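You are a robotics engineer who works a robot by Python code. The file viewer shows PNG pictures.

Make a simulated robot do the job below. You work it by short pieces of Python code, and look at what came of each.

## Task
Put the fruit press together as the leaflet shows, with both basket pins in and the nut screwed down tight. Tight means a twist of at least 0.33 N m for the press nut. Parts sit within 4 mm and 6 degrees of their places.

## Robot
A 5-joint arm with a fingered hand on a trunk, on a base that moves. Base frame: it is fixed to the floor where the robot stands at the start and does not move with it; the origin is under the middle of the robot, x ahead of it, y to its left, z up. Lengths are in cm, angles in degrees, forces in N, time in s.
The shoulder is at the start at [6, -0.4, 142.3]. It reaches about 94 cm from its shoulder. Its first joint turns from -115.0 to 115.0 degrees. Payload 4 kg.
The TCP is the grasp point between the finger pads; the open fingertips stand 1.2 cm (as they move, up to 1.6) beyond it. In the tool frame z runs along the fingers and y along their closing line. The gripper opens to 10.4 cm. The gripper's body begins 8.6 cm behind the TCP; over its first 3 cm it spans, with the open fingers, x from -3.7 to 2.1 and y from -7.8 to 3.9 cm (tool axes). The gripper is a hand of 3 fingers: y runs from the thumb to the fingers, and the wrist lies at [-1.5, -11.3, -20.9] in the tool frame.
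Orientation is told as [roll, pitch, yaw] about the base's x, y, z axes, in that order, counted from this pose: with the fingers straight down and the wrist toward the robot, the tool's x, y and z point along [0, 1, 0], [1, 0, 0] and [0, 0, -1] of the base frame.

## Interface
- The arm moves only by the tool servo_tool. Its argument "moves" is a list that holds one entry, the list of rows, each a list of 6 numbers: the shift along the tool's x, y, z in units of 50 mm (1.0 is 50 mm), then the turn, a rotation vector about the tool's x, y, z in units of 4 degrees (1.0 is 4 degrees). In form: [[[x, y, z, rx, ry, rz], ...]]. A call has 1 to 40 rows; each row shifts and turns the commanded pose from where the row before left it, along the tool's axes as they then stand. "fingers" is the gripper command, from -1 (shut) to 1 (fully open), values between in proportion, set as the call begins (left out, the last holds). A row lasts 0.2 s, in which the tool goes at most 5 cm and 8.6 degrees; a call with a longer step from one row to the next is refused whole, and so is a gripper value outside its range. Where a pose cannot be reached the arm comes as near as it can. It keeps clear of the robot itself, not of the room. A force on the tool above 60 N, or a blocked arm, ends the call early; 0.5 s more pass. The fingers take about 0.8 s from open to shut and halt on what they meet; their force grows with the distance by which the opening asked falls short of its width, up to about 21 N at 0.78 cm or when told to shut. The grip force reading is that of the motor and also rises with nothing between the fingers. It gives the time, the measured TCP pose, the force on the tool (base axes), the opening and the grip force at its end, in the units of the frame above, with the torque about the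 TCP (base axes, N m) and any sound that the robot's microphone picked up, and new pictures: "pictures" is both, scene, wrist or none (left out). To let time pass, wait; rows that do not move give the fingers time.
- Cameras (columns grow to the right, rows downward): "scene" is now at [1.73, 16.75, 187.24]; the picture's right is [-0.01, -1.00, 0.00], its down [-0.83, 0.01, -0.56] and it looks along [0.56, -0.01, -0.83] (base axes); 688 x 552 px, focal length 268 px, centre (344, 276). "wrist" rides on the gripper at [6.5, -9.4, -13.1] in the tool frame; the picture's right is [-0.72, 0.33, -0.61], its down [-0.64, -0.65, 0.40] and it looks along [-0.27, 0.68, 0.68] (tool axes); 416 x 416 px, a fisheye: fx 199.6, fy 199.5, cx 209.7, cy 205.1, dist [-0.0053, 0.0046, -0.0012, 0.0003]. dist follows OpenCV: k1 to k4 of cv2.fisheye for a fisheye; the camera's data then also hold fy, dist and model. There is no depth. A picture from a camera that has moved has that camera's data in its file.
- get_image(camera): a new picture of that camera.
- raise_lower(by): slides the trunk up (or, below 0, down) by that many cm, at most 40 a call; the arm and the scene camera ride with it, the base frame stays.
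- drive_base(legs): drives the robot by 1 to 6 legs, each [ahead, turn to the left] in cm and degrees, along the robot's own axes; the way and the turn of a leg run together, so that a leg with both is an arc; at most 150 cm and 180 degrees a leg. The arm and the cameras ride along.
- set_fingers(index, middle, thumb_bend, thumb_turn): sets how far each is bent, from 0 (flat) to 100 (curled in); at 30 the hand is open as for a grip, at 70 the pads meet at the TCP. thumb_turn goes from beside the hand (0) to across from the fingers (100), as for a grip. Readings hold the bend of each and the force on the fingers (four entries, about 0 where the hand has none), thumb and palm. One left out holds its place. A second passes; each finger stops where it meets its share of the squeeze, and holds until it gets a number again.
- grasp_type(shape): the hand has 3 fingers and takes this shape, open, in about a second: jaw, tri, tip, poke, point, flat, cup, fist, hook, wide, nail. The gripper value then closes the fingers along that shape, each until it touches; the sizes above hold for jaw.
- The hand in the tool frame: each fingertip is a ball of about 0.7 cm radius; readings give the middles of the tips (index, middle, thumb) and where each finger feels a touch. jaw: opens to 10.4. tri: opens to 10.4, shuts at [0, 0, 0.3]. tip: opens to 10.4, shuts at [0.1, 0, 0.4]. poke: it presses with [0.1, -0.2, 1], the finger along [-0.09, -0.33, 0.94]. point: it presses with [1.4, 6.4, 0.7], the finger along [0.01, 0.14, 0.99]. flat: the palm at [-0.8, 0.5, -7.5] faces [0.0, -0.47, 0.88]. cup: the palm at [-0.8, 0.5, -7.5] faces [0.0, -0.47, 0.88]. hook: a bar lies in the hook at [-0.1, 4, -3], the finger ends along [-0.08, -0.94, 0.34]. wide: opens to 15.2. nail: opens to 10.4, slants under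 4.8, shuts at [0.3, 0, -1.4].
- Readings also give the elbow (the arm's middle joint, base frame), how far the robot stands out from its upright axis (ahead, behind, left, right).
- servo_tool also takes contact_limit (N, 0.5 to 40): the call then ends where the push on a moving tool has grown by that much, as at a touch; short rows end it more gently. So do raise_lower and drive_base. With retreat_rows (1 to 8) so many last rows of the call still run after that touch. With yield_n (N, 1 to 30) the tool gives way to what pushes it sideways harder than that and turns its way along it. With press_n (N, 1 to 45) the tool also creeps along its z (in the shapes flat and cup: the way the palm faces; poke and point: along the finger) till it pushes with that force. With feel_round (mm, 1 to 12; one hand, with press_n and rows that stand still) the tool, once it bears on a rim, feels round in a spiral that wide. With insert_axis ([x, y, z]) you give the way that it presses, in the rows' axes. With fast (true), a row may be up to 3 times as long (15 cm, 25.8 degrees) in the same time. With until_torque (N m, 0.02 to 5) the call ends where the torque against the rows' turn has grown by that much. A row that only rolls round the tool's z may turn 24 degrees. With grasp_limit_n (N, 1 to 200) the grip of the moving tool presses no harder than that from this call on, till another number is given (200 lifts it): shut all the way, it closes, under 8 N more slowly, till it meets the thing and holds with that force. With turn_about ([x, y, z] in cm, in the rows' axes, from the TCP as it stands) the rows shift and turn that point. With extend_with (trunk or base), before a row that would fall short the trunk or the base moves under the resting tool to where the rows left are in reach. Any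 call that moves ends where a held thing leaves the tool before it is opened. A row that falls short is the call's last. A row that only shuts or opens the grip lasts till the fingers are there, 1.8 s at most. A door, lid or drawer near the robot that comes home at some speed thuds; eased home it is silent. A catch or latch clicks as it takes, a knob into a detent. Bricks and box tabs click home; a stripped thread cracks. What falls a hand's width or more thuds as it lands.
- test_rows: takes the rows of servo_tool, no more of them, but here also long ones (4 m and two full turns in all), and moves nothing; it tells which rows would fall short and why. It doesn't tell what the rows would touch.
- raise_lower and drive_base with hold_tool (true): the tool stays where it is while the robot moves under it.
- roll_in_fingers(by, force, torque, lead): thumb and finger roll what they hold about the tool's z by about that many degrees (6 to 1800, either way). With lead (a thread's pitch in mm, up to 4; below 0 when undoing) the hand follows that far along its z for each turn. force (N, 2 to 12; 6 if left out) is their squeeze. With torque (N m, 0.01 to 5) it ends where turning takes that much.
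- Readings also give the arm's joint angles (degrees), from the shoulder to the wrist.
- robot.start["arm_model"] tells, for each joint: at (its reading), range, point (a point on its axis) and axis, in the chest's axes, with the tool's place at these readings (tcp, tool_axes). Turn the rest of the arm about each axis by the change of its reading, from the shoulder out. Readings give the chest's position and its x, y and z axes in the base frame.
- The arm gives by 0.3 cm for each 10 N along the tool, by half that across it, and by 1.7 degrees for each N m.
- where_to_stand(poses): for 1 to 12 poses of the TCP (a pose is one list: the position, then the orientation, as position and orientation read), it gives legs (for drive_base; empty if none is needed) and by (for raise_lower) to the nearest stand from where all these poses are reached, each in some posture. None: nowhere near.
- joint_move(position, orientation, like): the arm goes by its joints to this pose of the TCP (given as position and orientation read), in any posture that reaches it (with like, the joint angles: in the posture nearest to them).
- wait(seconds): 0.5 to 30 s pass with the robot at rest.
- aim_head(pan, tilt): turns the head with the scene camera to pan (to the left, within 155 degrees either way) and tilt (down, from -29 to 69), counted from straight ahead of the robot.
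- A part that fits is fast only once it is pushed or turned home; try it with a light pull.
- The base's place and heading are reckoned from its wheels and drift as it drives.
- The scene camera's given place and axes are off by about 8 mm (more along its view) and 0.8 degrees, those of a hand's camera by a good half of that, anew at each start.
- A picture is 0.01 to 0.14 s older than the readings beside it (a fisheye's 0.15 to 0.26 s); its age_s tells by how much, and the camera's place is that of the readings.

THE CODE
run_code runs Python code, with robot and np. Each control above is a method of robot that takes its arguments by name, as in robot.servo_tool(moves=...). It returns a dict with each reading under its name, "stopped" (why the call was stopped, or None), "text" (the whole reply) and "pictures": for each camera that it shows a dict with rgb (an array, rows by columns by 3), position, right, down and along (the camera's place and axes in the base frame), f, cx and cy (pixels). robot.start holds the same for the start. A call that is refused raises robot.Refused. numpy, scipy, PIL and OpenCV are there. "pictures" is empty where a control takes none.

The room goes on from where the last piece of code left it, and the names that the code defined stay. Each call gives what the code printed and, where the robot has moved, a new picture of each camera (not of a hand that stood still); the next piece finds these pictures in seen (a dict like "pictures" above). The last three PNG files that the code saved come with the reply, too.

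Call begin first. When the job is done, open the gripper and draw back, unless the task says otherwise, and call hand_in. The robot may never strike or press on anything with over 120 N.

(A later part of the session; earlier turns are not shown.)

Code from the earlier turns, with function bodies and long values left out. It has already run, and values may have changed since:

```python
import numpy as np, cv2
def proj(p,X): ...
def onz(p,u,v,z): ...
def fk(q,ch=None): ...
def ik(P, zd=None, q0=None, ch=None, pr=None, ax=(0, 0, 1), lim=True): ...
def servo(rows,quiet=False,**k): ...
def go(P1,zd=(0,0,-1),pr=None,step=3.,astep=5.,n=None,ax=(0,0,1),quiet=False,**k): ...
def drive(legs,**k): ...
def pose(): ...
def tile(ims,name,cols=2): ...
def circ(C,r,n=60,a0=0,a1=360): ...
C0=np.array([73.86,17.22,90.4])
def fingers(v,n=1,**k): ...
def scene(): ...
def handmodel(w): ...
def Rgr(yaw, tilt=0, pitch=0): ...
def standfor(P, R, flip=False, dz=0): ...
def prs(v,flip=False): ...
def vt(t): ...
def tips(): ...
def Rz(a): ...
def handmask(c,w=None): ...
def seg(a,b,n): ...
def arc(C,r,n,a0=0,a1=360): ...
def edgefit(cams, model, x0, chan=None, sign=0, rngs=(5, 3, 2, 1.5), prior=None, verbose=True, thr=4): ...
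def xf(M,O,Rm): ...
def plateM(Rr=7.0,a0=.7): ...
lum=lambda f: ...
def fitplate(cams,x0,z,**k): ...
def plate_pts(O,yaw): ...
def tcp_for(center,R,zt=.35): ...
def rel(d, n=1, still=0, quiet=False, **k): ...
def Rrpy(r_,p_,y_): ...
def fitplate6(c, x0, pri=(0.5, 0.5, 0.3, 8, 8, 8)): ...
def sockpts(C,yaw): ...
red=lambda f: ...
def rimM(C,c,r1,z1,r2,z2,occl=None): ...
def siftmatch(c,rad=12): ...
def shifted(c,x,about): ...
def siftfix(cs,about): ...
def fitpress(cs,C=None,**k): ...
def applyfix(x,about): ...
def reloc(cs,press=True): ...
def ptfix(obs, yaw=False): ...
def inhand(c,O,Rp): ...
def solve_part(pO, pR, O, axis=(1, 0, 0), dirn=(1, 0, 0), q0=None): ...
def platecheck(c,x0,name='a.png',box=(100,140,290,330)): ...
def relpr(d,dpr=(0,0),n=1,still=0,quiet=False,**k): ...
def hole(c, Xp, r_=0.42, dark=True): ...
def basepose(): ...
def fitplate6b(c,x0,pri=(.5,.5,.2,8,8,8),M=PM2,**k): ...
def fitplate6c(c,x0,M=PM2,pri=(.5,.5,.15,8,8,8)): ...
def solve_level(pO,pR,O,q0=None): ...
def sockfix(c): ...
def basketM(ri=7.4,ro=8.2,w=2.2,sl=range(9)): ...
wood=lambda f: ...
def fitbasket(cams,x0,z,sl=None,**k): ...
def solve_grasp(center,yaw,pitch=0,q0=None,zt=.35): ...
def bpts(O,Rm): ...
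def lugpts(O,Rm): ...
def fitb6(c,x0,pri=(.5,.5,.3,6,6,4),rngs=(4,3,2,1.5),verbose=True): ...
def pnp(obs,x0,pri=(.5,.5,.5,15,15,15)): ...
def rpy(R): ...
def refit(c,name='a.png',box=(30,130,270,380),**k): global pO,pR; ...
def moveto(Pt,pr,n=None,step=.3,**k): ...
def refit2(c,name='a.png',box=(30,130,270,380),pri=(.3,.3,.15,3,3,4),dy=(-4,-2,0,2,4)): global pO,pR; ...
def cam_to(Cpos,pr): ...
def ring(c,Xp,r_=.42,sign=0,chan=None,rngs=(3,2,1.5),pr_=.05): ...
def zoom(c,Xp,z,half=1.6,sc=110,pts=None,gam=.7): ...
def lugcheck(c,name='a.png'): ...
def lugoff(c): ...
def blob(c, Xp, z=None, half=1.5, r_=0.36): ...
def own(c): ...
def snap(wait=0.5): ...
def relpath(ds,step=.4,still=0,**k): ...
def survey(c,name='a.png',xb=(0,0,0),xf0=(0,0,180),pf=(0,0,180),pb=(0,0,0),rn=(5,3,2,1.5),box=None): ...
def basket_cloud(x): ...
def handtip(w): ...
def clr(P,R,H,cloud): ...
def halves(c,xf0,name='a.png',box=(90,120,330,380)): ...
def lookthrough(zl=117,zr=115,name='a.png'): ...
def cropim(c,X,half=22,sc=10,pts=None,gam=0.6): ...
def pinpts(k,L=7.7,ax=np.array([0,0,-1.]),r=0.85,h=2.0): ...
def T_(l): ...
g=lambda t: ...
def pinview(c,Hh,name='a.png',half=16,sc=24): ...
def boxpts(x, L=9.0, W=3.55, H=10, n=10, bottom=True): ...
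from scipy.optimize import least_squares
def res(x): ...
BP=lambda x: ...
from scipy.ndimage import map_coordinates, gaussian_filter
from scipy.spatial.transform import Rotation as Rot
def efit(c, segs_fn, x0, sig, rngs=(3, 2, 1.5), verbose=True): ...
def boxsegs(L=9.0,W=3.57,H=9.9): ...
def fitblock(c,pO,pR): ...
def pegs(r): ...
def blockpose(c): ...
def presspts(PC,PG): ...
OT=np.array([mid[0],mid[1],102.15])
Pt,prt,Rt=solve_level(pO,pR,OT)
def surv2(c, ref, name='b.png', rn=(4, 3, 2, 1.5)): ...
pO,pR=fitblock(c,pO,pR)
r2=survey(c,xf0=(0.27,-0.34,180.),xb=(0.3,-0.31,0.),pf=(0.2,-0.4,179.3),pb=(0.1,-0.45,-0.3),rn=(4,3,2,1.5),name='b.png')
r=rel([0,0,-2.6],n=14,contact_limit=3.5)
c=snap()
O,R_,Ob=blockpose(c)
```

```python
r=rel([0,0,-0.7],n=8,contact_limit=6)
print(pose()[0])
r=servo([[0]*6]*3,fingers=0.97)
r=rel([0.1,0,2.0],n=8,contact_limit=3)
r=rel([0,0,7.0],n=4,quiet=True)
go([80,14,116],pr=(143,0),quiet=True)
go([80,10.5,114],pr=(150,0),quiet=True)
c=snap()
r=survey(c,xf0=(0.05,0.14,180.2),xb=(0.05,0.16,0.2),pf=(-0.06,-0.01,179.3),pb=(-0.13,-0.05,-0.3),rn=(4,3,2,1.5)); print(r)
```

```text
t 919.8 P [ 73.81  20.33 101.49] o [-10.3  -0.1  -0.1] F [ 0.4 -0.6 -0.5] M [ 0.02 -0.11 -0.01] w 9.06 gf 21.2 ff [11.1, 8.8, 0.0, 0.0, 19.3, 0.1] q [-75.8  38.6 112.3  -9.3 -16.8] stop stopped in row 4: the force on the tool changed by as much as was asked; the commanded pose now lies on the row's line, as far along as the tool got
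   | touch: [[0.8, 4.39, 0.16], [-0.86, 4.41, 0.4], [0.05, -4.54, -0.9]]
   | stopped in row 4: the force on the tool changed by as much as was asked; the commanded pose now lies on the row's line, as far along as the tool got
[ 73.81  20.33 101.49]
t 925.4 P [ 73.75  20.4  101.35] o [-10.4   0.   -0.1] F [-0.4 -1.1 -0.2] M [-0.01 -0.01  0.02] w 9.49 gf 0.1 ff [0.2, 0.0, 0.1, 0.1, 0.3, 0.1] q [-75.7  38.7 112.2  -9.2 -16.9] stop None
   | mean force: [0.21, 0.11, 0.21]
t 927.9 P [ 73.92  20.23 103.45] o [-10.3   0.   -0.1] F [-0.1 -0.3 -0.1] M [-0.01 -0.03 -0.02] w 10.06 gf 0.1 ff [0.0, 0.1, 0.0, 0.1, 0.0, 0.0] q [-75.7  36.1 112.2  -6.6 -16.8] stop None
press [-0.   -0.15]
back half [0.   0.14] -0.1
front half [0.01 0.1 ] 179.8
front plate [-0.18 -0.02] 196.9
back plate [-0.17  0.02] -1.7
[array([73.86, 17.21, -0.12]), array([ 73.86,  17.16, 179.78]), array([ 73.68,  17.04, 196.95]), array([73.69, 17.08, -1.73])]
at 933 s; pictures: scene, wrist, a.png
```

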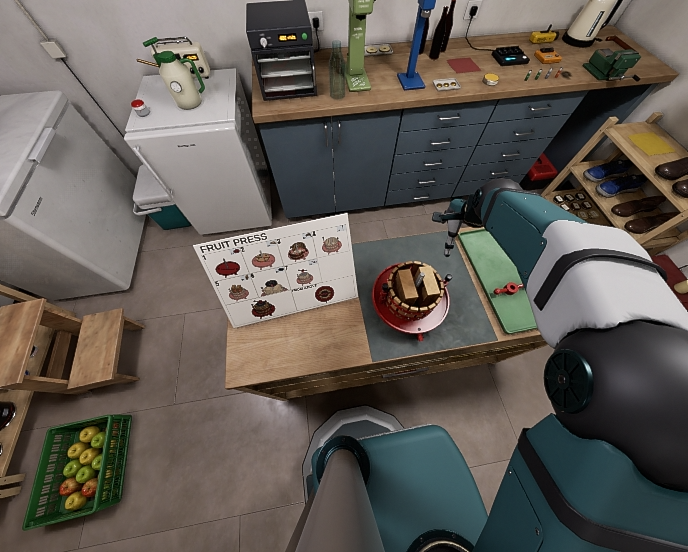

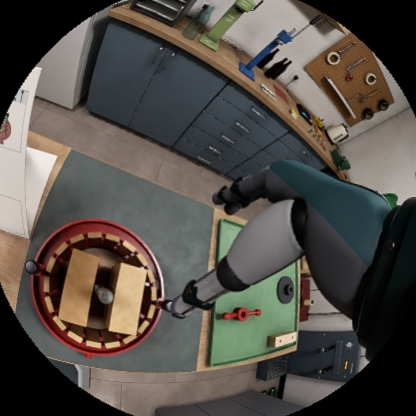

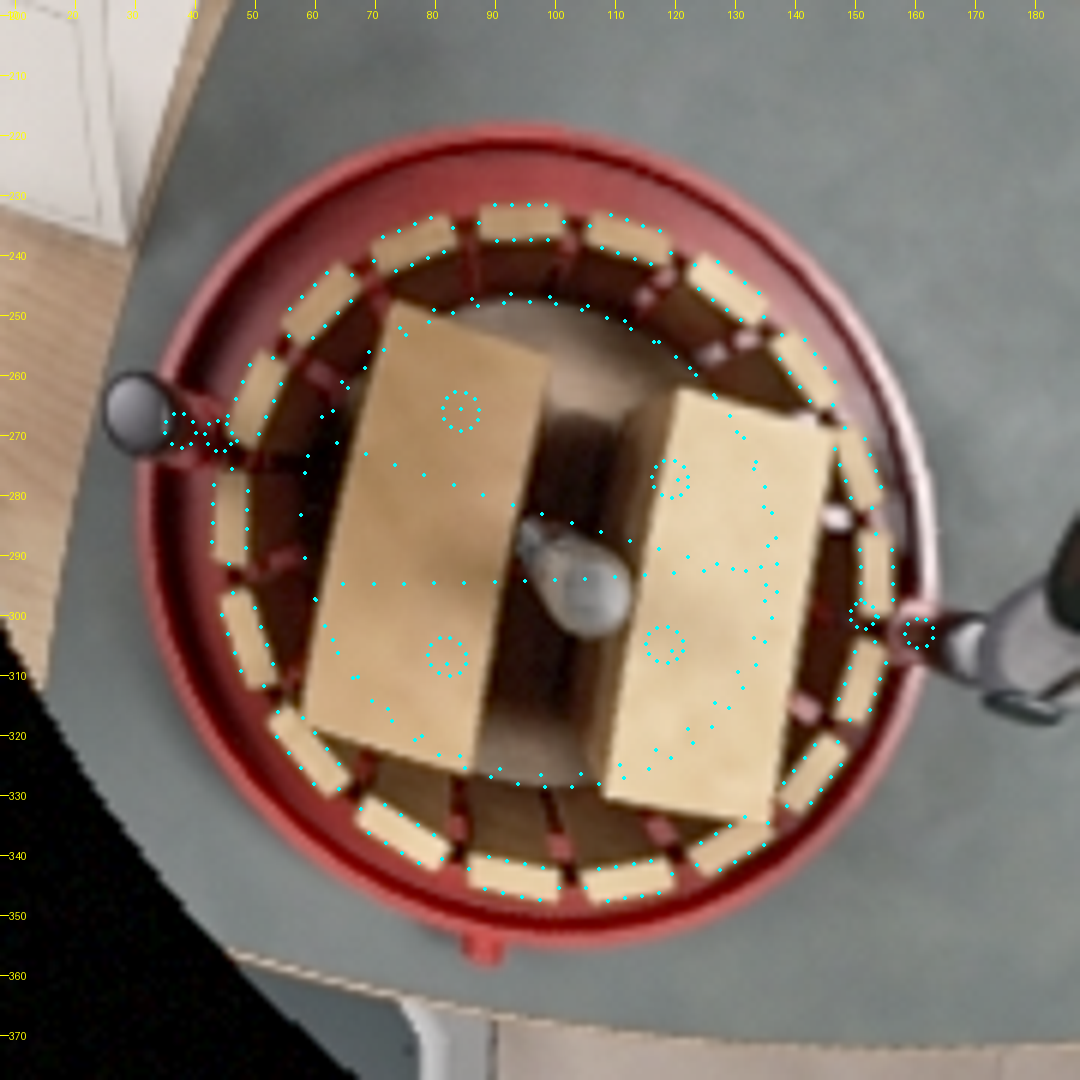

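```python
PC=C0+[0.0,-0.15,0]
for cn in ([(73,247.3),(99.3,256.8),(86.2,326.2),(57.3,317.8)],[(120.7,262),(146.8,269.3),(135.2,334),(108.2,330.3)]):
    cs_=np.array([onz(c,*p,102.25) for p in cn]); v=cs_[0]+cs_[1]-cs_[2]-cs_[3]
    print(cs_.mean(0)-PC, np.degrees(np.arctan2(v[1],v[0])), np.linalg.norm(v)/2)
print(onz(c,105.2,296,106.55)-PC)
go([78,10.5,117],pr=(143,0),quiet=True)
r=drive([[52,0]])
c=snap(); _=reloc([c],press=False); print(basepose(),pose()[0])
DV=[]
for P,pr in (([80.4,-40.7,97],(143,0)),([87,-48,99],(146,0)),([74,-36,94],(143,0))):
    go(P,pr=pr,quiet=True); DV.append(snap())
def discpts(x,ht=88.8,pt=87.2,zb=86.4,R=4.8,rh=1.8,ri=0.8):
    O=np.array([x[0],x[1],0.])
    return list(circ(O+[0,0,ht],rh,24))+list(circ(O+[0,0,ht],ri,12))+list(circ(O+[0,0,pt],rh,24))+list(circ(O+[0,0,pt],R,48))+list(circ(O+[0,0,zb],R,48))
tile([cropim(c,np.array([80.35,-40.7,87.5]),half=54,sc=6,pts=discpts([80.35,-40.7]),gam=0.6) for c in DV],'a.png',cols=2)
```

```text
[-0.22  3.19 11.85] -0.6333983514773874 8.921076679852263
[-0.13 -3.18 11.85] -1.043080266183296 8.927201475337936
[-0.04  0.11 16.15]
t 936.8 P [ 78.51 -40.5  117.17] o [ -0.1   0.2 -21.8] F [-0.9  0.2  0.3] M [-0.01 -0.02 -0.01] w 10.06 gf 0.0 ff [0.0, 0.0, 0.0, 0.0, 0.0, 0.0] q [-67.   30.1  93.8  19.3  -0.2] stop None
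base [24.41, -5.29, -68.1] out [33.8, 28.6, 65.6, 32.6]
sift [ 0.66 -0.35 -0.56] n [313] near 12 med 0.31
fix [ 0.66 -0.35 -0.56]
[ 19.73 -11.95 -89.26] [ 78.6  -40.83 117.18]
at 944 s; pictures: scene, wrist, a.png
```

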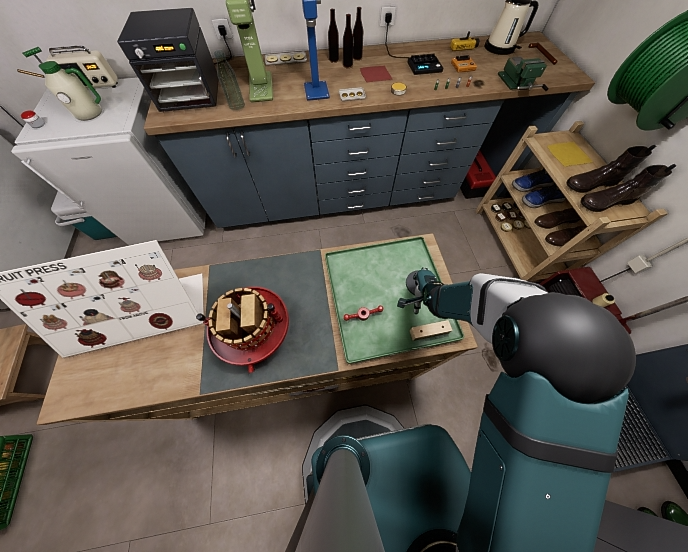

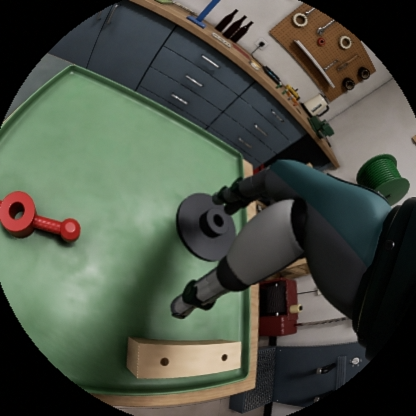

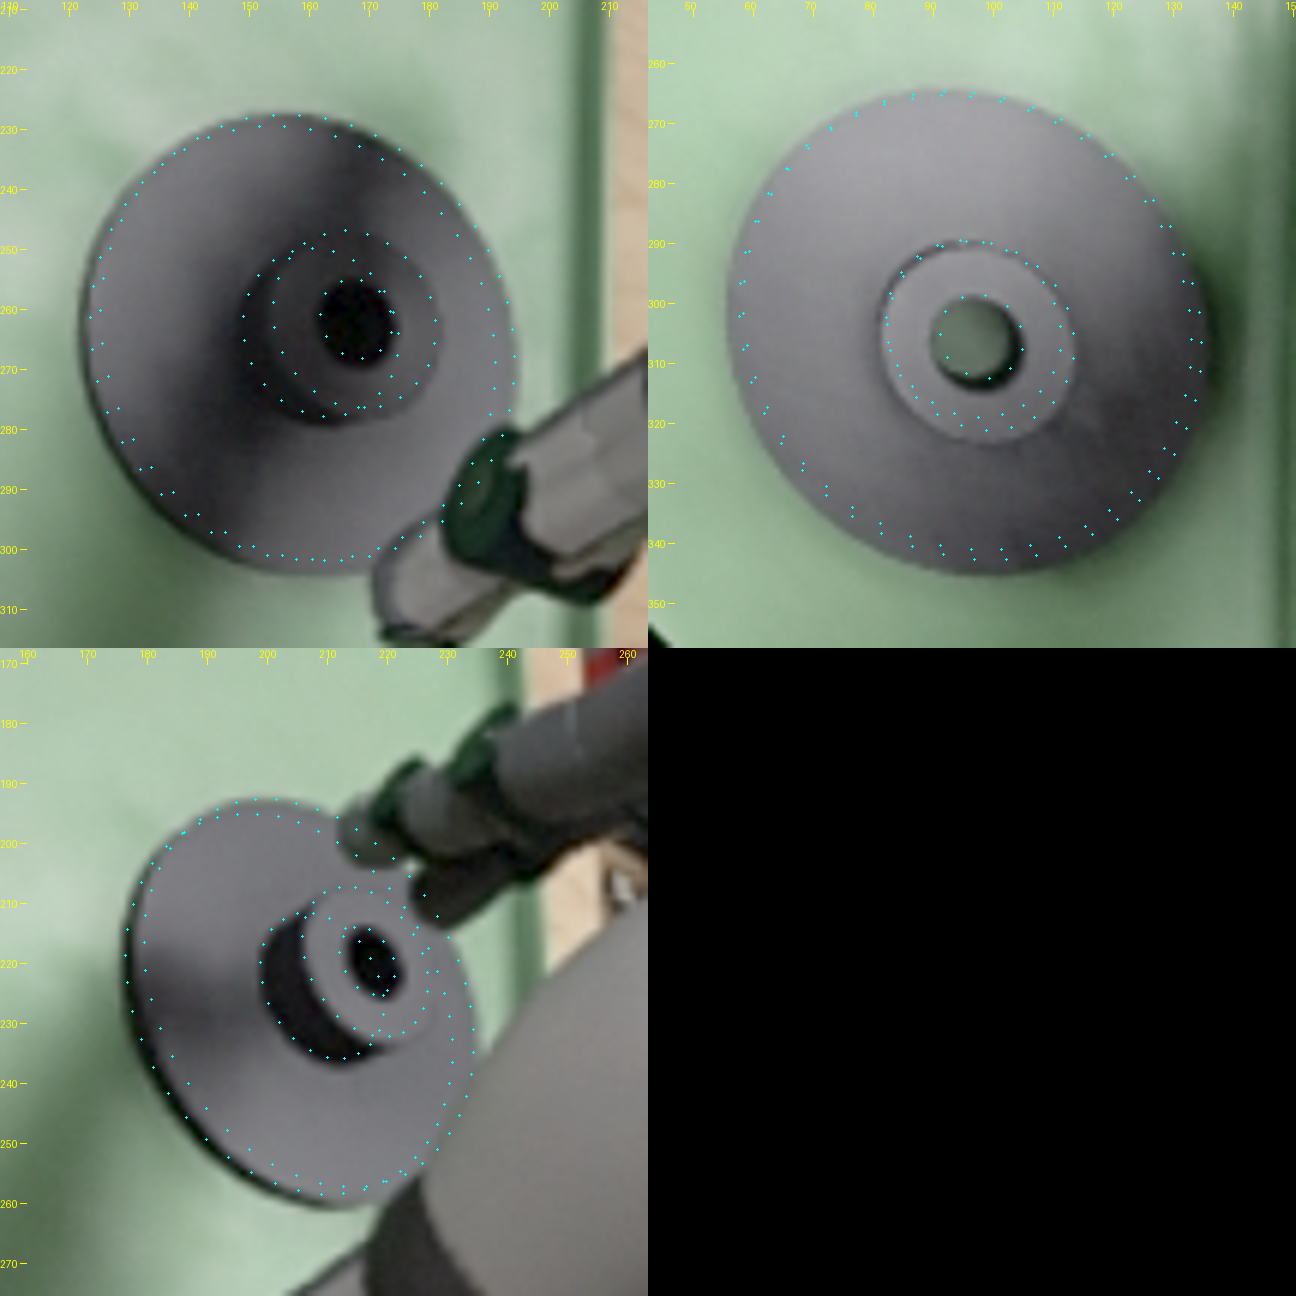

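```python
def efitm(cams,segs_fn,x0,sig,rngs=(4,3,2,1.5),verbose=True,thr=8):
    imgs=[255*(c['rgb']/255.)**0.7 for c in cams]
    x=np.array(x0,float); x0=np.array(x0,float); sig=np.array(sig,float)
    for rg in rngs:
        data=[]
        for k_,(c,img) in enumerate(zip(cams,imgs)):
            Pp,Tt=segs_fn(x,k_)
            uv=np.array([proj(c,p) for p in Pp]); uv2=np.array([proj(c,p+0.05*t) for p,t in zip(Pp,Tt)])
            t=uv2-uv; t/=np.linalg.norm(t,axis=1)[:,None]; nrm=np.c_[-t[:,1],t[:,0]]
            ss=np.arange(-rg-0.75,rg+0.76,0.25); tg=[];ok=[]
            for p,n_,t_ in zip(uv,nrm,t):
                pr_=0
                for o in (-.7,0,.7):
                    xy=p+o*t_+ss[:,None]*n_
                    pr_=pr_+np.stack([map_coordinates(img[...,k],[xy[:,1],xy[:,0]],order=1,mode='nearest') for k in range(3)],1)/3
                g=np.linalg.norm(pr_[6:]-pr_[:-6],axis=1); sc=ss[3:-3]; i=int(np.argmax(g))
                if g[i]<thr or i==0 or i==len(g)-1: tg.append(p);ok.append(0);continue
                w=np.clip(g-0.7*g[i],0,None)*(np.abs(sc-sc[i])<1.3)
                tg.append(p+n_*(w@sc/w.sum())); ok.append(1)
            data.append((np.array(tg),nrm,np.array(ok,bool)))
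        def f(x):
            out=[]
            for k_,(c,(tg,nrm,ok)) in enumerate(zip(cams,data)):
                Pp,_=segs_fn(x,k_); uv=np.array([proj(c,p) for p in Pp[ok]]).reshape(-1,2)
                out.append(((uv-tg[ok])*nrm[ok]).sum(1))
            return np.r_[np.concatenate(out),(x-x0)/sig]
        s=least_squares(f,x,loss='cauchy',f_scale=0.5); x=s.x
    n=sum(d[2].sum() for d in data)
    if verbose: print('efitm',np.round(x,2),'n',n,'med',np.median(np.abs(s.fun[:n])).round(2))
    return x
def ring(O,r,n,R=np.eye(3),a0=0,a1=360):
    a=np.radians(np.linspace(a0,a1,n,endpoint=(a1-a0)<359))
    return np.asarray(O)+r*np.c_[np.cos(a),np.sin(a),0*a]@R.T, np.c_[-np.sin(a),np.cos(a),0*a]@R.T
def cat(l): return np.concatenate([a for a,b in l]),np.concatenate([b for a,b in l])
def dsegs(x,k):
    c=DV[k]; O=np.array([x[0],x[1],0.])
    if k>0: O=O+x[8+3*(k-1):11+3*(k-1)]
    az=np.degrees(np.arctan2(c['position'][1]-(-40.7),c['position'][0]-80.2))
    l=[ring(O+[0,0,x[2]],x[6],16),ring(O+[0,0,x[2]],x[5],24)]
    if k==1: l+=[ring(O+[0,0,x[3]],x[4],40)]
    else: l+=[ring(O+[0,0,x[3]],x[4],18,a0=az+90,a1=az+270),ring(O+[0,0,x[7]],x[4],14,a0=az-60,a1=az+60),ring(O+[0,0,x[3]],x[5],10,a0=az-50,a1=az+50)]
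    return cat(l)
xd=efitm(DV,dsegs,[80.15,-40.7,88.9,87.0,5.0,1.8,0.85,86.4]+[0]*6,[1,1,1,1,1,1,1,0.1]+[0.15]*6)
tile([cropim(c,np.array([80.35,-40.7,87.5]),half=54,sc=6,pts=list(dsegs(xd,k)[0]),gam=0.6) for k,c in enumerate(DV)],'a.png',cols=2)
```

```text
efitm [ 80.19 -40.67  88.9   87.1    5.03   1.84   0.88  86.41  -0.02   0.02   0.03   0.07  -0.12  -0.02] n 223 med 0.16
at 944 s; pictures: a.png
```

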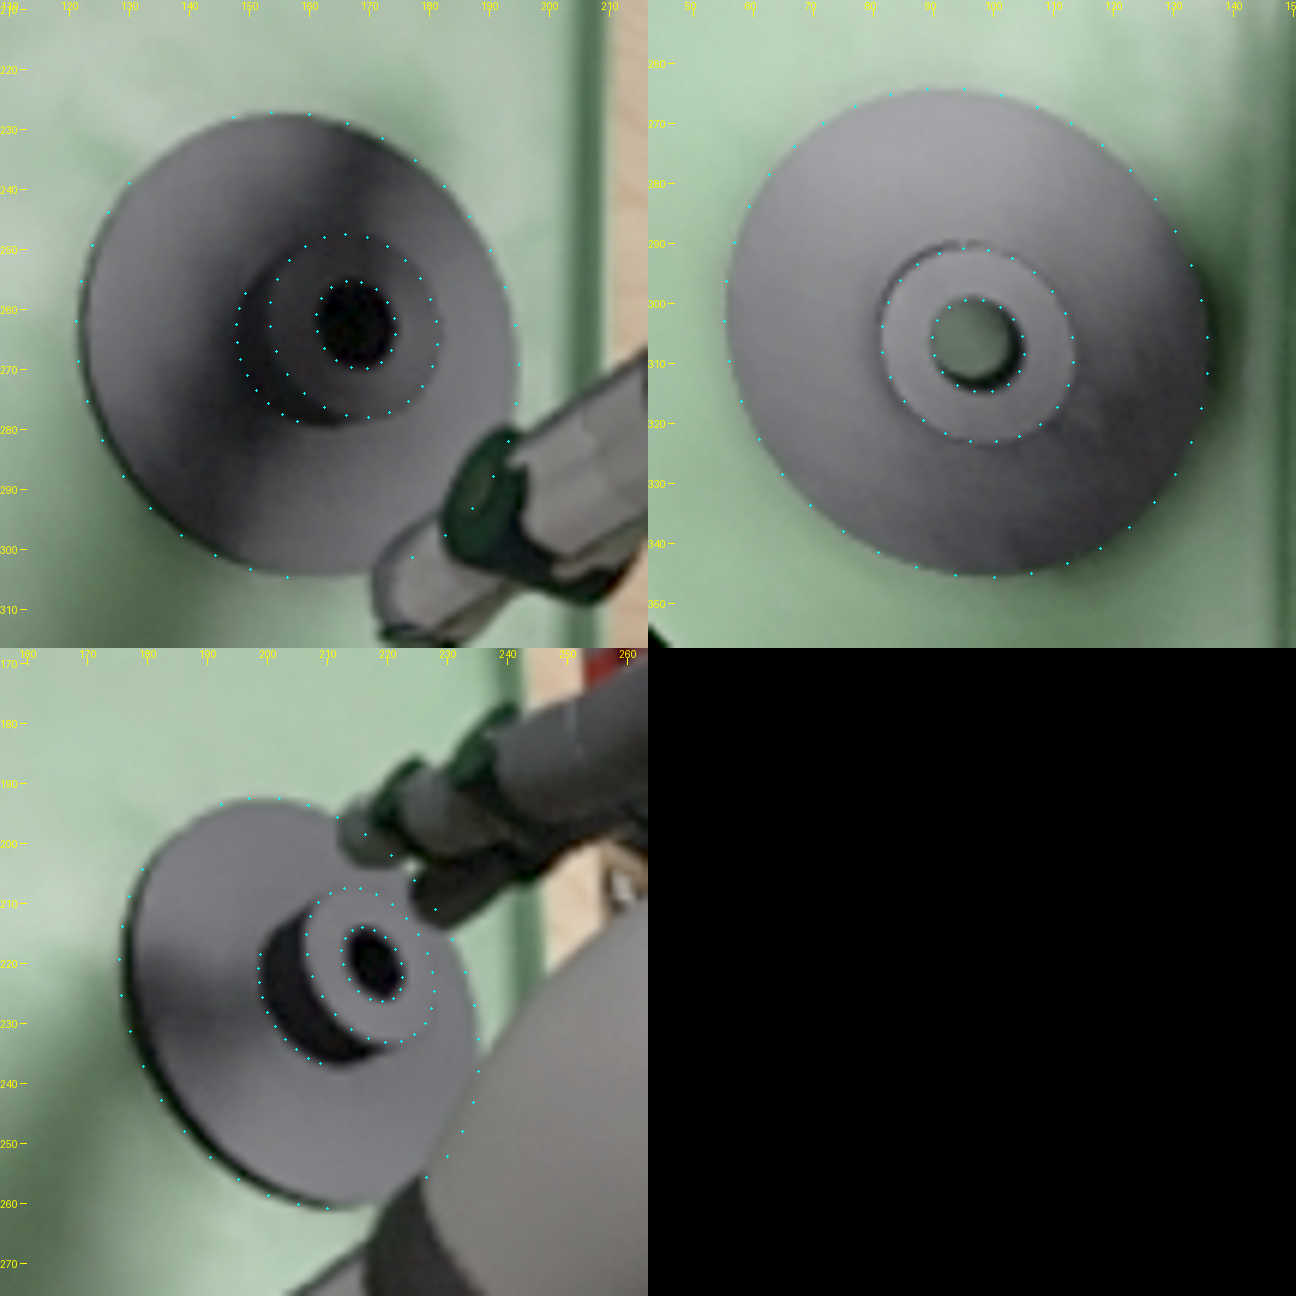

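```python
D0=np.array([80.21,-40.69,88.9])
fingers(0.15,n=2)
q,_=ik(D0,pr=(143,0)); Rg=fk(q)[1]
Pg=D0+[0,0,-0.75]-Rg@np.array([0,0.05,0.35])
go(Pg+[0,0,5],pr=(143,0),quiet=True)
go(Pg+[0,0,2.2],pr=(143,0),quiet=True)
c=snap()
def fitdisc(c,pO,pR,sig=(0.3,0.3,0.15,2,2)):
    def mk(x): return pO+pR@x[:3], pR@Rot.from_rotvec(np.radians([x[3],x[4],0])).as_matrix()
    def sf(x,k):
        O_,R_=mk(x); O=c['P']+c['R']@O_; Rw=c['R']@R_
        v=Rw.T@(c['position']-O); az=np.degrees(np.arctan2(v[1],v[0]))
        dn=Rw[:,2]
        Pp,Tt=cat([ring(O,0.88,16,Rw),ring(O,1.84,24,Rw),ring(O-1.8*dn,5.02,20,Rw,az+90,az+270),ring(O-2.5*dn,5.02,20,Rw,az-70,az+70),ring(O-1.8*dn,1.84,10,Rw,az-50,az+50)])
        return Pp,Tt
    Pp,_=sf(np.zeros(5),0); vis=~occl(c,Pp)
    x=efitm([c],lambda x,k:tuple(a[vis] for a in sf(x,k)),np.zeros(5),sig,rngs=(3,2,1.5))
    fitdisc.pts=list(sf(x,0)[0][vis])
    return mk(x)
def occl(c,Pp,m=0.15):
    H=handmodel(max(c['w'],0.5)); Cw=c['P']+H[:,:3]@c['R'].T; rr=H[:,3]+m
    o=c['position']; out=[]
    for p in Pp:
        d=p-o; L=np.linalg.norm(d); d/=L; t=(Cw-o)@d; dist=np.linalg.norm(Cw-o-t[:,None]*d,axis=1)
        out.append(np.any((dist<rr)&(t<L)&(t>3)))
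    return np.array(out)
pO,pR=inhand(c,D0,np.eye(3)); pO,pR=fitdisc(c,pO,pR)
O=c['P']+c['R']@pO; print(O,rpy(c['R']@pR),pO)
cropim(c,O-[0,0,1],half=60,sc=8,pts=fitdisc.pts+list(c['tips']),gam=0.6).save('a.png')
```

```text
efitm [-0.13  0.01  0.07  0.09  0.32] n 69 med 0.15
[ 80.08 -40.68  88.97] [0.09 0.32 0.  ] [ 0.03 -0.05  1.7 ]
at 948 s; pictures: scene, wrist, a.png
```

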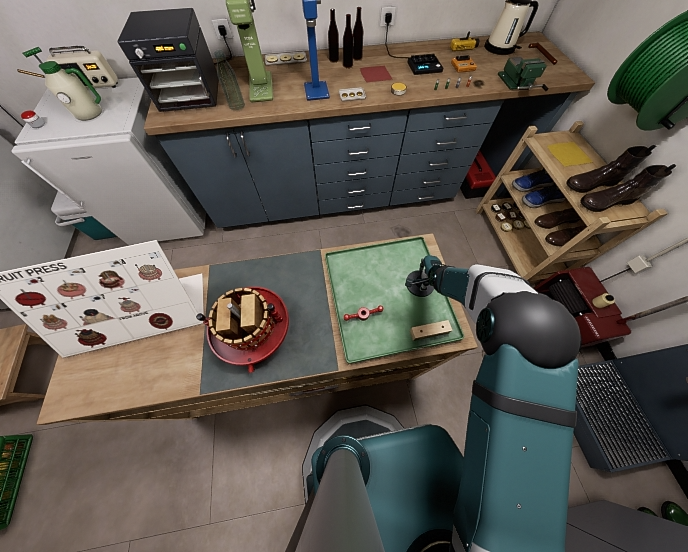

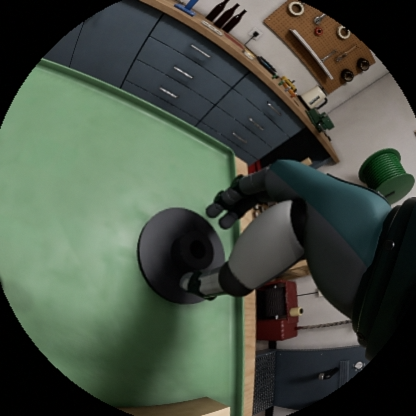

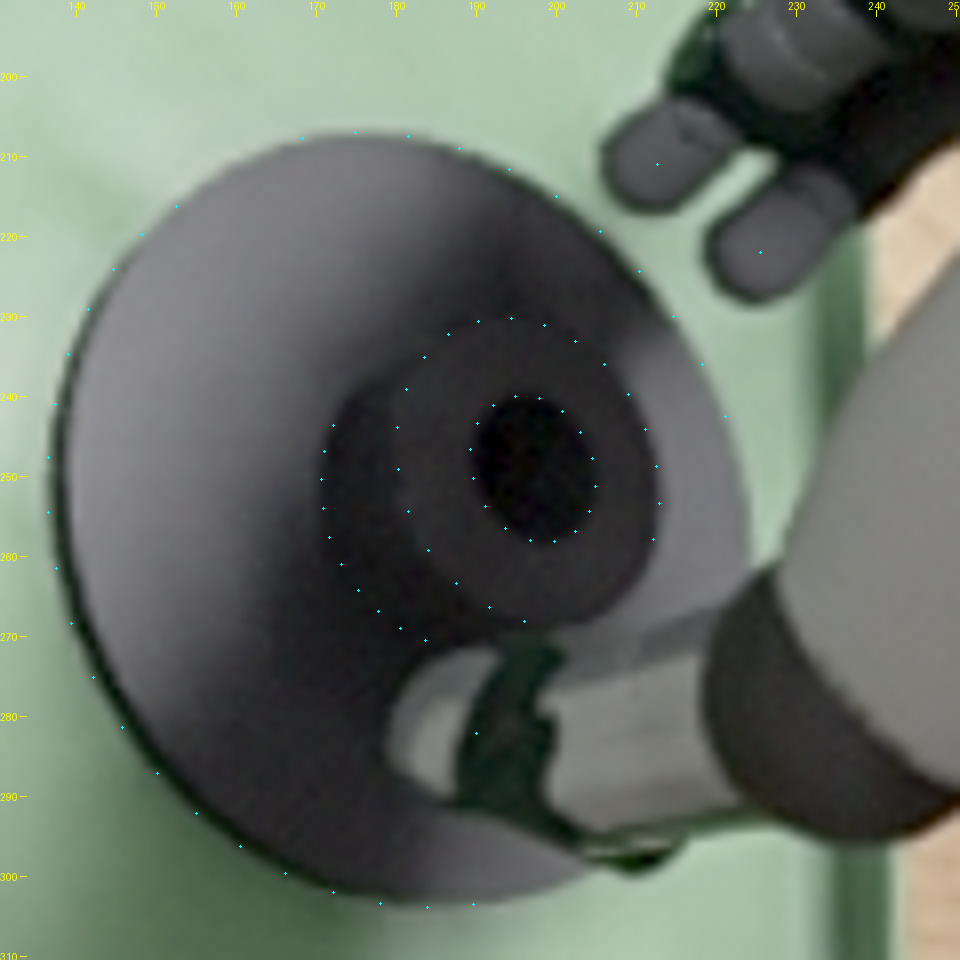

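```python
d=c['R']@(pO-np.array([0,0.05,-0.45])); print(d)
r=rel(d,n=6,still=1,contact_limit=3)
r=servo([[0]*6]*3,fingers=-1,grasp_limit_n=7)
r=servo([[0]*6]*4,fingers=-1,grasp_limit_n=200)
cG=snap(); pO=np.array([0,0.05,-0.45]); pO,pR=fitdisc(cG,pO,pR); i1=cropim(cG,cG['P']-[0,0,1],half=62,sc=5,pts=fitdisc.pts+list(cG['tips']),gam=0.6); print(pO,rpy(cG['R']@pR))
r=rel([0,0,3],n=6,still=3)
c=snap(); pO,pR=fitdisc(c,pO,pR); print(pO,rpy(c['R']@pR))
i2=cropim(c,c['P']-[0,0,1],half=62,sc=5,pts=fitdisc.pts+list(c['tips']),gam=0.6)
tile([i1,i2],'a.png')
```

```text
[-0.09  0.06 -2.15]
t 949.5 P [ 80.23 -40.77  88.57] o [ -0.2   0.  -21.8] F [ 0.  -0.4 -0.5] M [0.01 0.02 0.02] w 5.99 gf 0.0 ff [0.0, 0.1, 0.0, 0.1, 0.0, 0.0] q [-67.6  64.9  85.2  -7.2  -0.1] stop None
t 950.6 P [ 80.23 -40.75  88.62] o [ -0.1   0.  -21.8] F [ 1.6 -0.7  0.6] M [ 0.    0.06 -0.01] w 3.46 gf 0.0 ff [0.6, 0.6, 0.0, 0.0, 0.7, 0.0] q [-67.6  64.9  85.2  -7.   -0.1] stop None
   | mean force: [-0.34, 0.02, 0.94]
   | touch: [[0.89, 1.66, 0.43], [-0.52, 1.63, 0.37], [0.37, -3.21, 1.12]]
t 951.6 P [ 80.22 -40.79  88.58] o [ -0.1   0.  -21.9] F [ 0.5 -0.2  1. ] M [ 0.04  0.   -0.07] w 2.78 gf 20.4 ff [11.7, 8.3, 0.0, 0.1, 19.3, 0.0] q [-67.6  64.9  85.2  -7.2   0. ] stop None
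   | mean force: [1.02, -0.31, 0.77]
   | touch: [[0.94, 1.73, 0.44], [-0.6, 1.57, 0.55], [0.12, -1.87, 0.28]]
efitm [-0.    0.19  0.   -0.66  0.01] n 55 med 0.24
[ 0.17 -0.02 -0.45] [-0.41  0.16 -0.08]
t 954.0 P [ 80.1  -40.69  91.44] o [ -0.1   0.  -21.8] F [-0.5  0.2 -4.9] M [ 0.01 -0.01  0.03] w 2.7 gf 20.6 ff [10.0, 8.0, 0.0, 0.1, 17.8, 0.0] q [-67.7  60.7  87.8  -5.5  -0.1] stop None
   | mean force: [-0.2, 0.08, -5.36]
   | touch: [[0.75, 1.56, 0.43], [-0.63, 1.66, 0.51], [0.02, -1.85, 0.36]]
efitm [-0.02  0.03 -0.02 -1.05  0.4 ] n 49 med 0.23
[ 0.19 -0.04 -0.43] [-1.56  0.7   0.01]
at 955 s; pictures: scene, wrist, a.png
```

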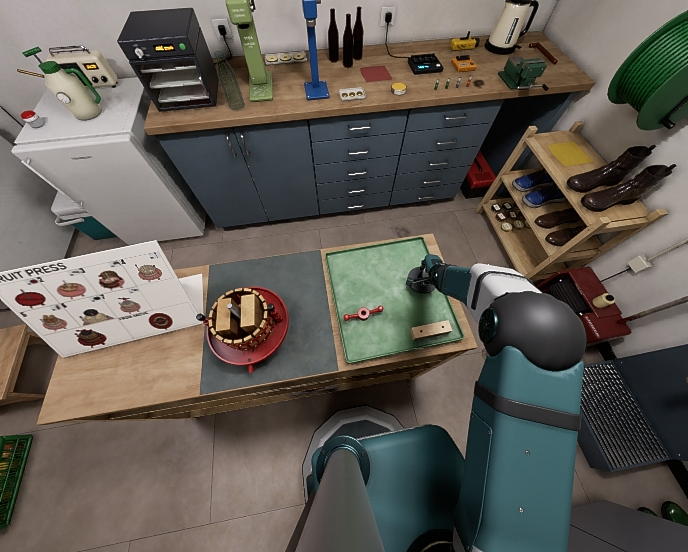

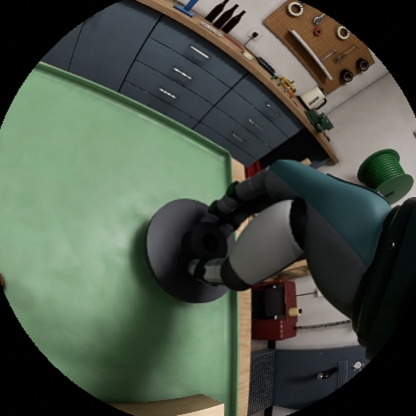

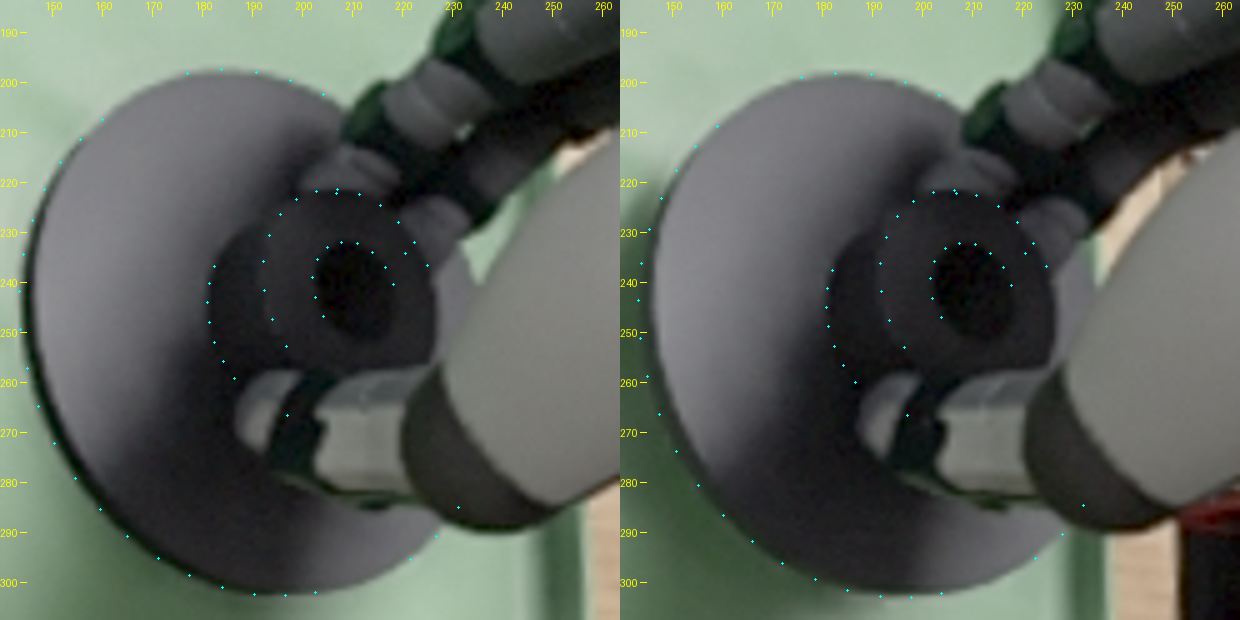

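```python
go(pose()[0]+[0,0,10],pr=(143,0),step=2,quiet=True)
go([75,-30,113],pr=(143,0),step=2,quiet=True)
r=drive([[-35,0]])
c=snap(); _=reloc([c],press=False); print(basepose(),pose()[0])
go([77,7.5,111.5],pr=(143,0),step=2,quiet=True)
c=snap(); pO,pR=fitdisc(c,pO,pR); print(pO,rpy(c['R']@pR))
r=survey(c,xf0=(0.05,0.14,180.2),xb=(0.05,0.16,0.2),pf=(-0.06,-0.01,179.3),pb=(-0.13,-0.05,-0.3),rn=(4,3,2,1.5)); print(r[:2])
cS=c
```

```text
t 960.8 P [ 74.81   4.69 113.01] o [ -0.1   0.2 -13.5] F [ 0.9 -0.  -5.9] M [-0.04 -0.01  0.01] w 2.69 gf 20.7 ff [12.2, 7.1, 0.1, 0.0, 19.1, 0.1] q [-75.8  24.9 110.4   7.8  -0.2] stop None
   | touch: [[0.85, 1.59, 0.44], [-0.66, 1.5, 0.44], [-0.01, -1.77, 0.24]]
base [11.39, 26.64, -68.3] out [28.6, 28.6, 60.8, 32.6]
sift [-0.33 -0.11 -0.18] n [236] near 8 med 0.43
fix [-0.33 -0.11 -0.18]
[ 18.8   22.57 -89.64] [ 74.49   4.52 112.99]
efitm [ 0.02  0.01 -0.09  0.87 -0.28] n 55 med 0.18
[ 0.2  -0.03 -0.34] [-0.64  0.39 11.34]
press [-0.12 -0.21]
back half [0.02 0.14] -0.2
front half [0.01 0.09] 179.7
front plate [-0.11  0.05] 176.9
back plate [ 0.16 -0.36] 9.9
[array([73.76, 17.15, -0.18]), array([ 73.74,  17.1 , 179.71])]
at 963 s; pictures: scene, wrist, a.png
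```

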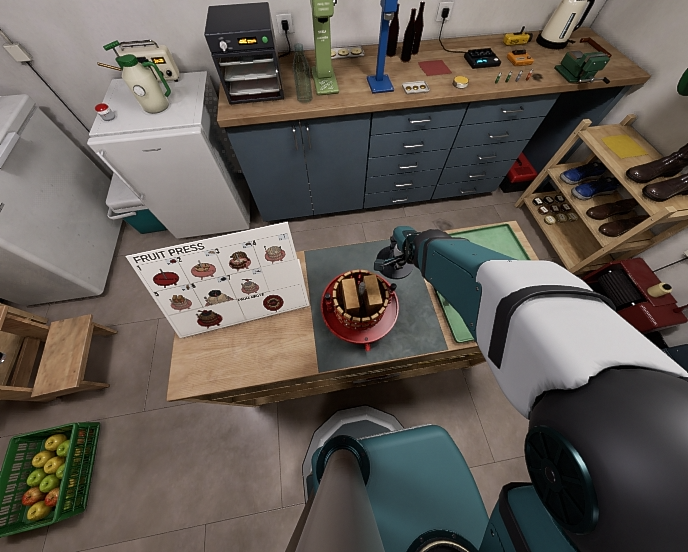

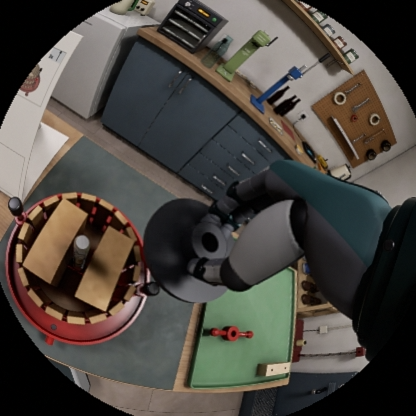

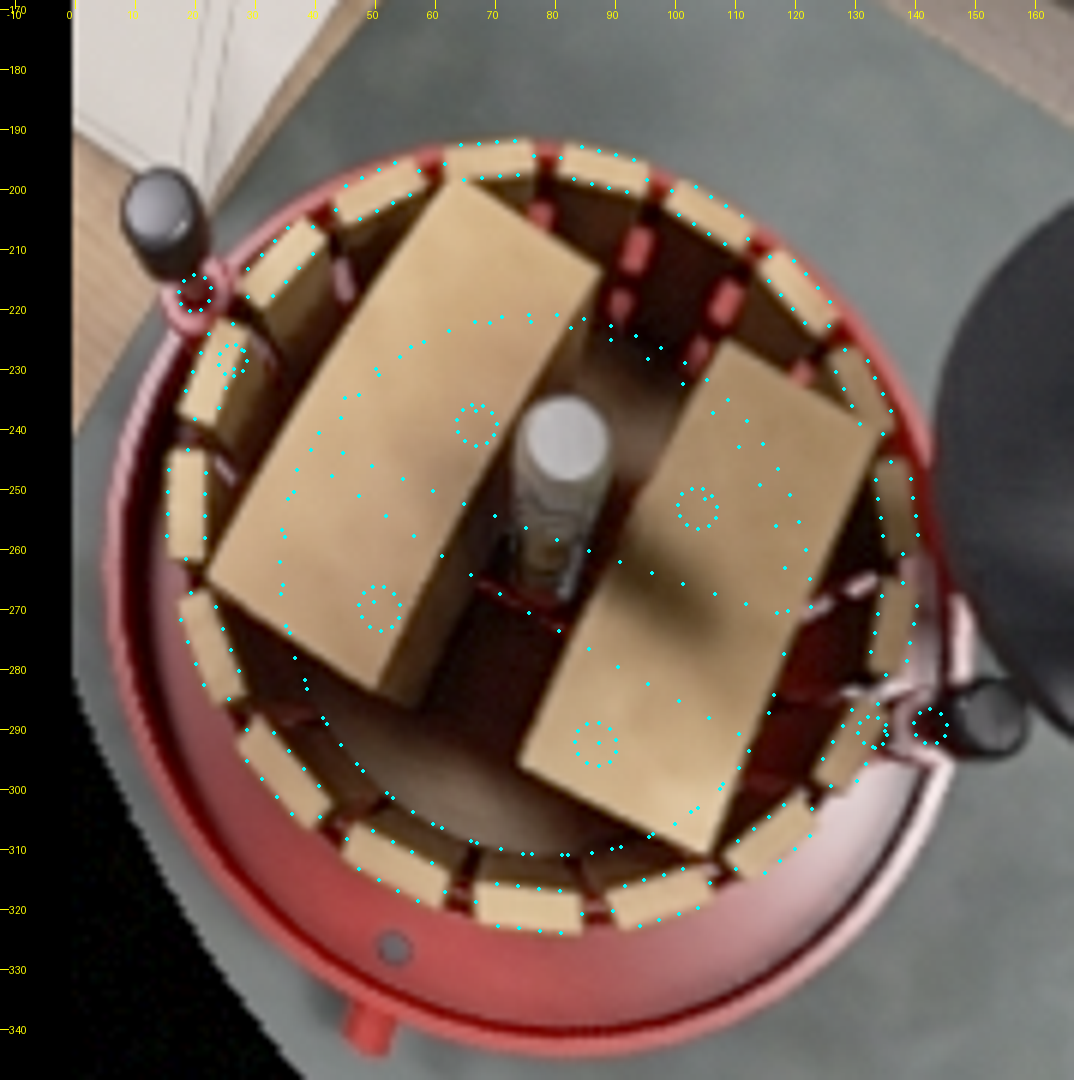

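```python
def spindle(c,guess):
    def sf(x,k): return ring([x[0],x[1],106.55],x[2],20)
    x=efitm([c],sf,[guess[0],guess[1],0.58],[1,1,0.03],rngs=(2.5,2,1.5)); return x[:2]
s1=onz(cS,81.8,241.4,106.55); print(s1); s1=spindle(cS,s1)
go([75.5,11,110.2],pr=(143,0),step=2,quiet=True)
c=snap(); s2=spindle(c,s1); pO,pR=fitdisc(c,pO,pR); print(pO,rpy(c['R']@pR))
i1=cropim(c,np.r_[s2,106.55],half=30,sc=10,pts=list(ring(np.r_[s2,106.55],0.58,12)[0]))
SP=(s1+s2)/2; print(s1,s2)
Pt,prt,Rt=solve_level(pO,pR,np.r_[SP,106.55+2.5+0.6])
go(Pt,pr=prt,step=1.5)
c=snap(); pO,pR=fitdisc(c,pO,pR); O=c['P']+c['R']@pO; Rw=c['R']@pR; print(O,O-2.5*Rw[:,2],rpy(Rw))
r=survey(c,xf0=(0.05,0.14,180.2),xb=(0.05,0.16,0.2),rn=(4,3,2,1.5),name='b.png'); print(r[:2])
i1.save('a.png')
```

```text
[ 73.67  17.01 106.55]
efitm [73.66 17.    0.62] n 19 med 0.1
efitm [73.59 17.16  0.59] n 17 med 0.17
efitm [-0.04 -0.03 -0.01  1.1   0.1 ] n 51 med 0.17
[ 0.15 -0.05 -0.34] [ 0.55  0.56 14.52]
[73.66 17.  ] [73.59 17.16]
q [-88.27  26.31 116.3   -0.19  -0.26] P [ 73.68  16.92 109.31] part rpy [ 0.    0.   20.74] res 0.0
t 966.3 P [ 73.63  16.69 109.4 ] o [-0.3 -0.6 -1. ] F [ 0.4 -0.7 -5.3] M [-0.   -0.01  0.02] w 2.59 gf 21.3 ff [11.8, 8.1, 0.1, 0.0, 18.6, 0.0] q [-88.1  26.2 116.4  -0.2  -0.5] stop None
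   | touch: [[0.82, 1.64, 0.42], [-0.69, 1.52, 0.39], [-0.01, -1.82, 0.25]]
efitm [ 0.   -0.   -0.02 -0.09 -0.11] n 57 med 0.14
[ 73.61  16.81 109.71] [ 73.61  16.8  107.21] [-0.23 -0.04 20.74]
press [-0.6   0.18]
back half [ 0.52 -0.25] 0.2
front half [ 0.45 -0.29] 179.9
front plate [ 0.55 -0.18] 180.9
back plate [ 0.75 -0.59] -14.4
[array([73.78, 17.15,  0.22]), array([ 73.71,  17.1 , 179.86])]
at 967 s; pictures: scene, wrist, b.png, a.png
```

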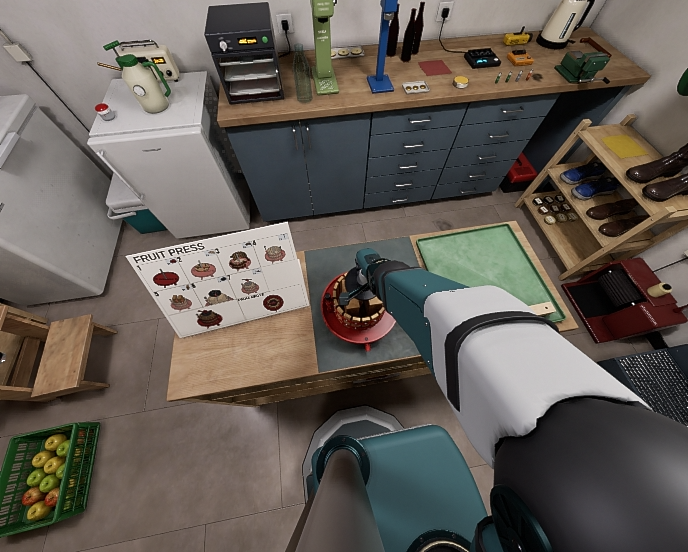

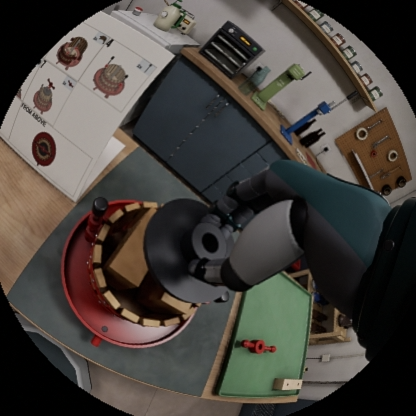

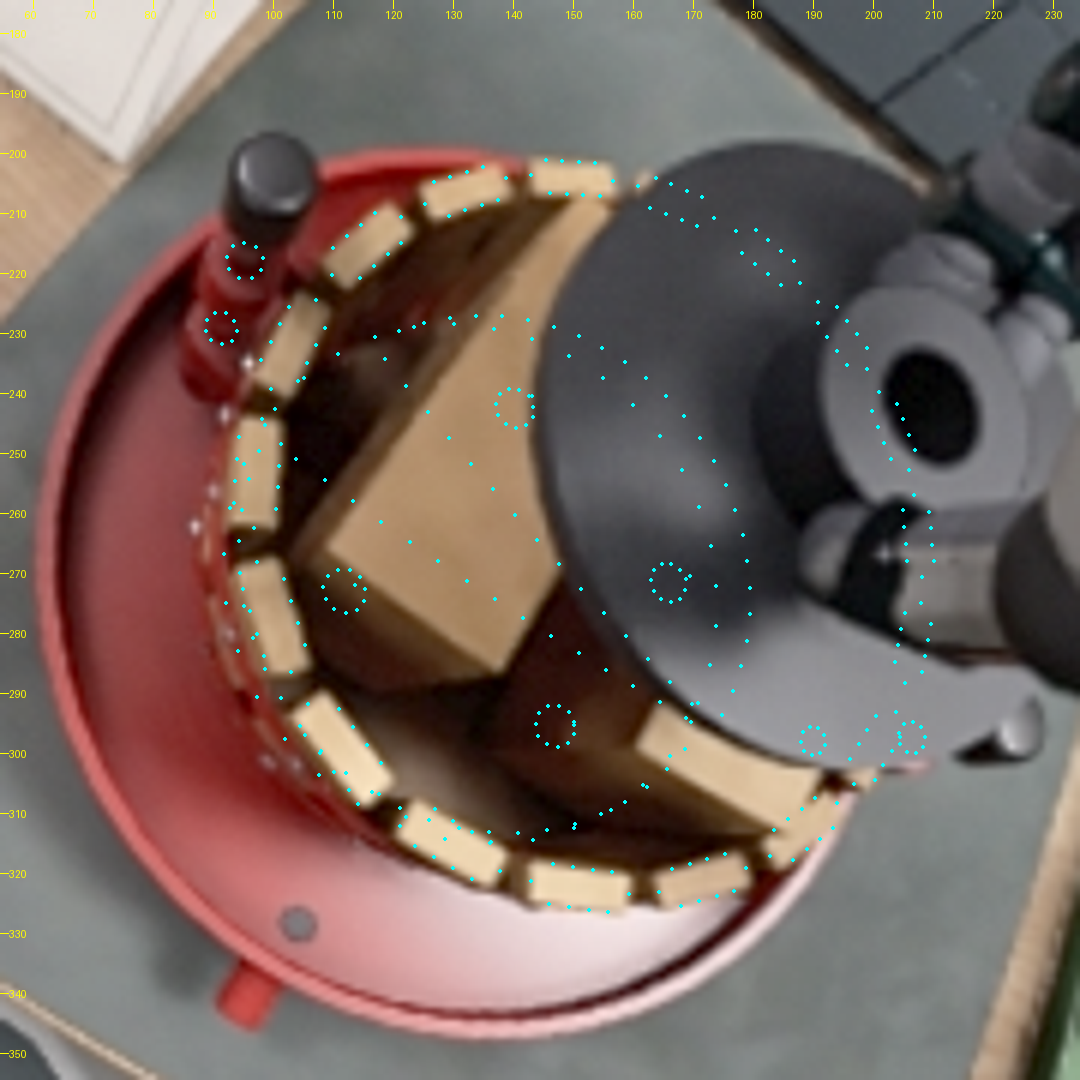

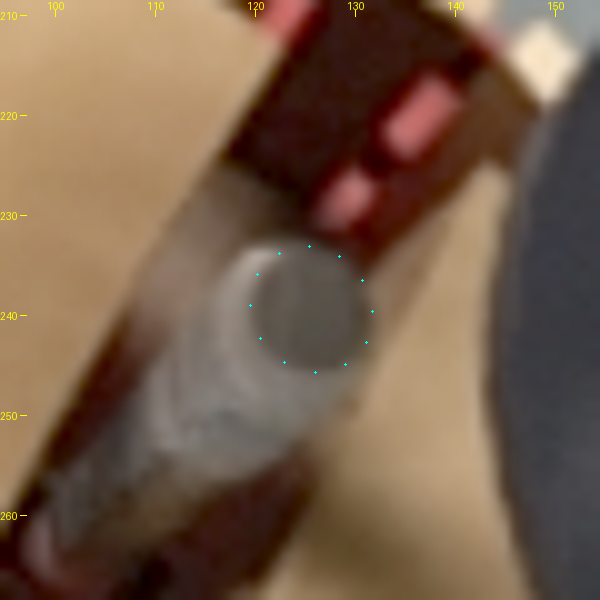

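```python
rel([0.03,0.22,-0.1],n=2,still=1,quiet=True)
r=rel([0,0,-2.0],n=12,contact_limit=3)
if not r['stopped']:
    r=rel([0,0,-3.4],n=14,contact_limit=4)
c=snap(); pO,pR=fitdisc(c,pO,pR); O=c['P']+c['R']@pO; Rw=c['R']@pR; print(O,O-2.5*Rw[:,2],rpy(Rw))
cropim(c,c['P']-[0,0,1],half=70,sc=7,pts=fitdisc.pts,gam=0.6).save('a.png')
```

```text
t 970.4 P [ 73.53  16.92 107.14] o [-0.2 -0.6 -0.9] F [ 0.  -0.2 -6.1] M [-0.01  0.04  0.  ] w 2.61 gf 21.0 ff [11.6, 8.5, 0.0, 0.1, 19.0, 0.0] q [-88.3  29.  116.5  -3.1  -0.3] stop None
   | touch: [[0.85, 1.66, 0.39], [-0.57, 1.47, 0.44], [0.03, -1.9, 0.31]]
t 973.8 P [ 73.61  16.78 104.37] o [-0.2 -0.6 -1. ] F [ 0.3  0.1 -4. ] M [0.01 0.02 0.01] w 2.68 gf 21.1 ff [12.8, 7.6, 0.1, 0.0, 18.6, 0.1] q [-88.3  32.8 116.4  -6.8  -0.3] stop stopped in row 14: the force on the tool changed by as much as was asked; the commanded pose now lies on the row's line, as far along as the tool got
   | touch: [[0.67, 1.64, 0.34], [-0.55, 1.43, 0.4], [0.03, -1.82, 0.31]]
   | stopped in row 14: the force on the tool changed by as much as was asked; the commanded pose now lies on the row's line, as far along as the tool got
efitm [ 0.    0.03 -0.06  0.16 -0.31] n 53 med 0.2
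[ 73.48  17.13 104.59] [ 73.49  17.14 102.09] [ 0.09 -0.36 20.73]
at 974 s; pictures: scene, wrist, a.png
```

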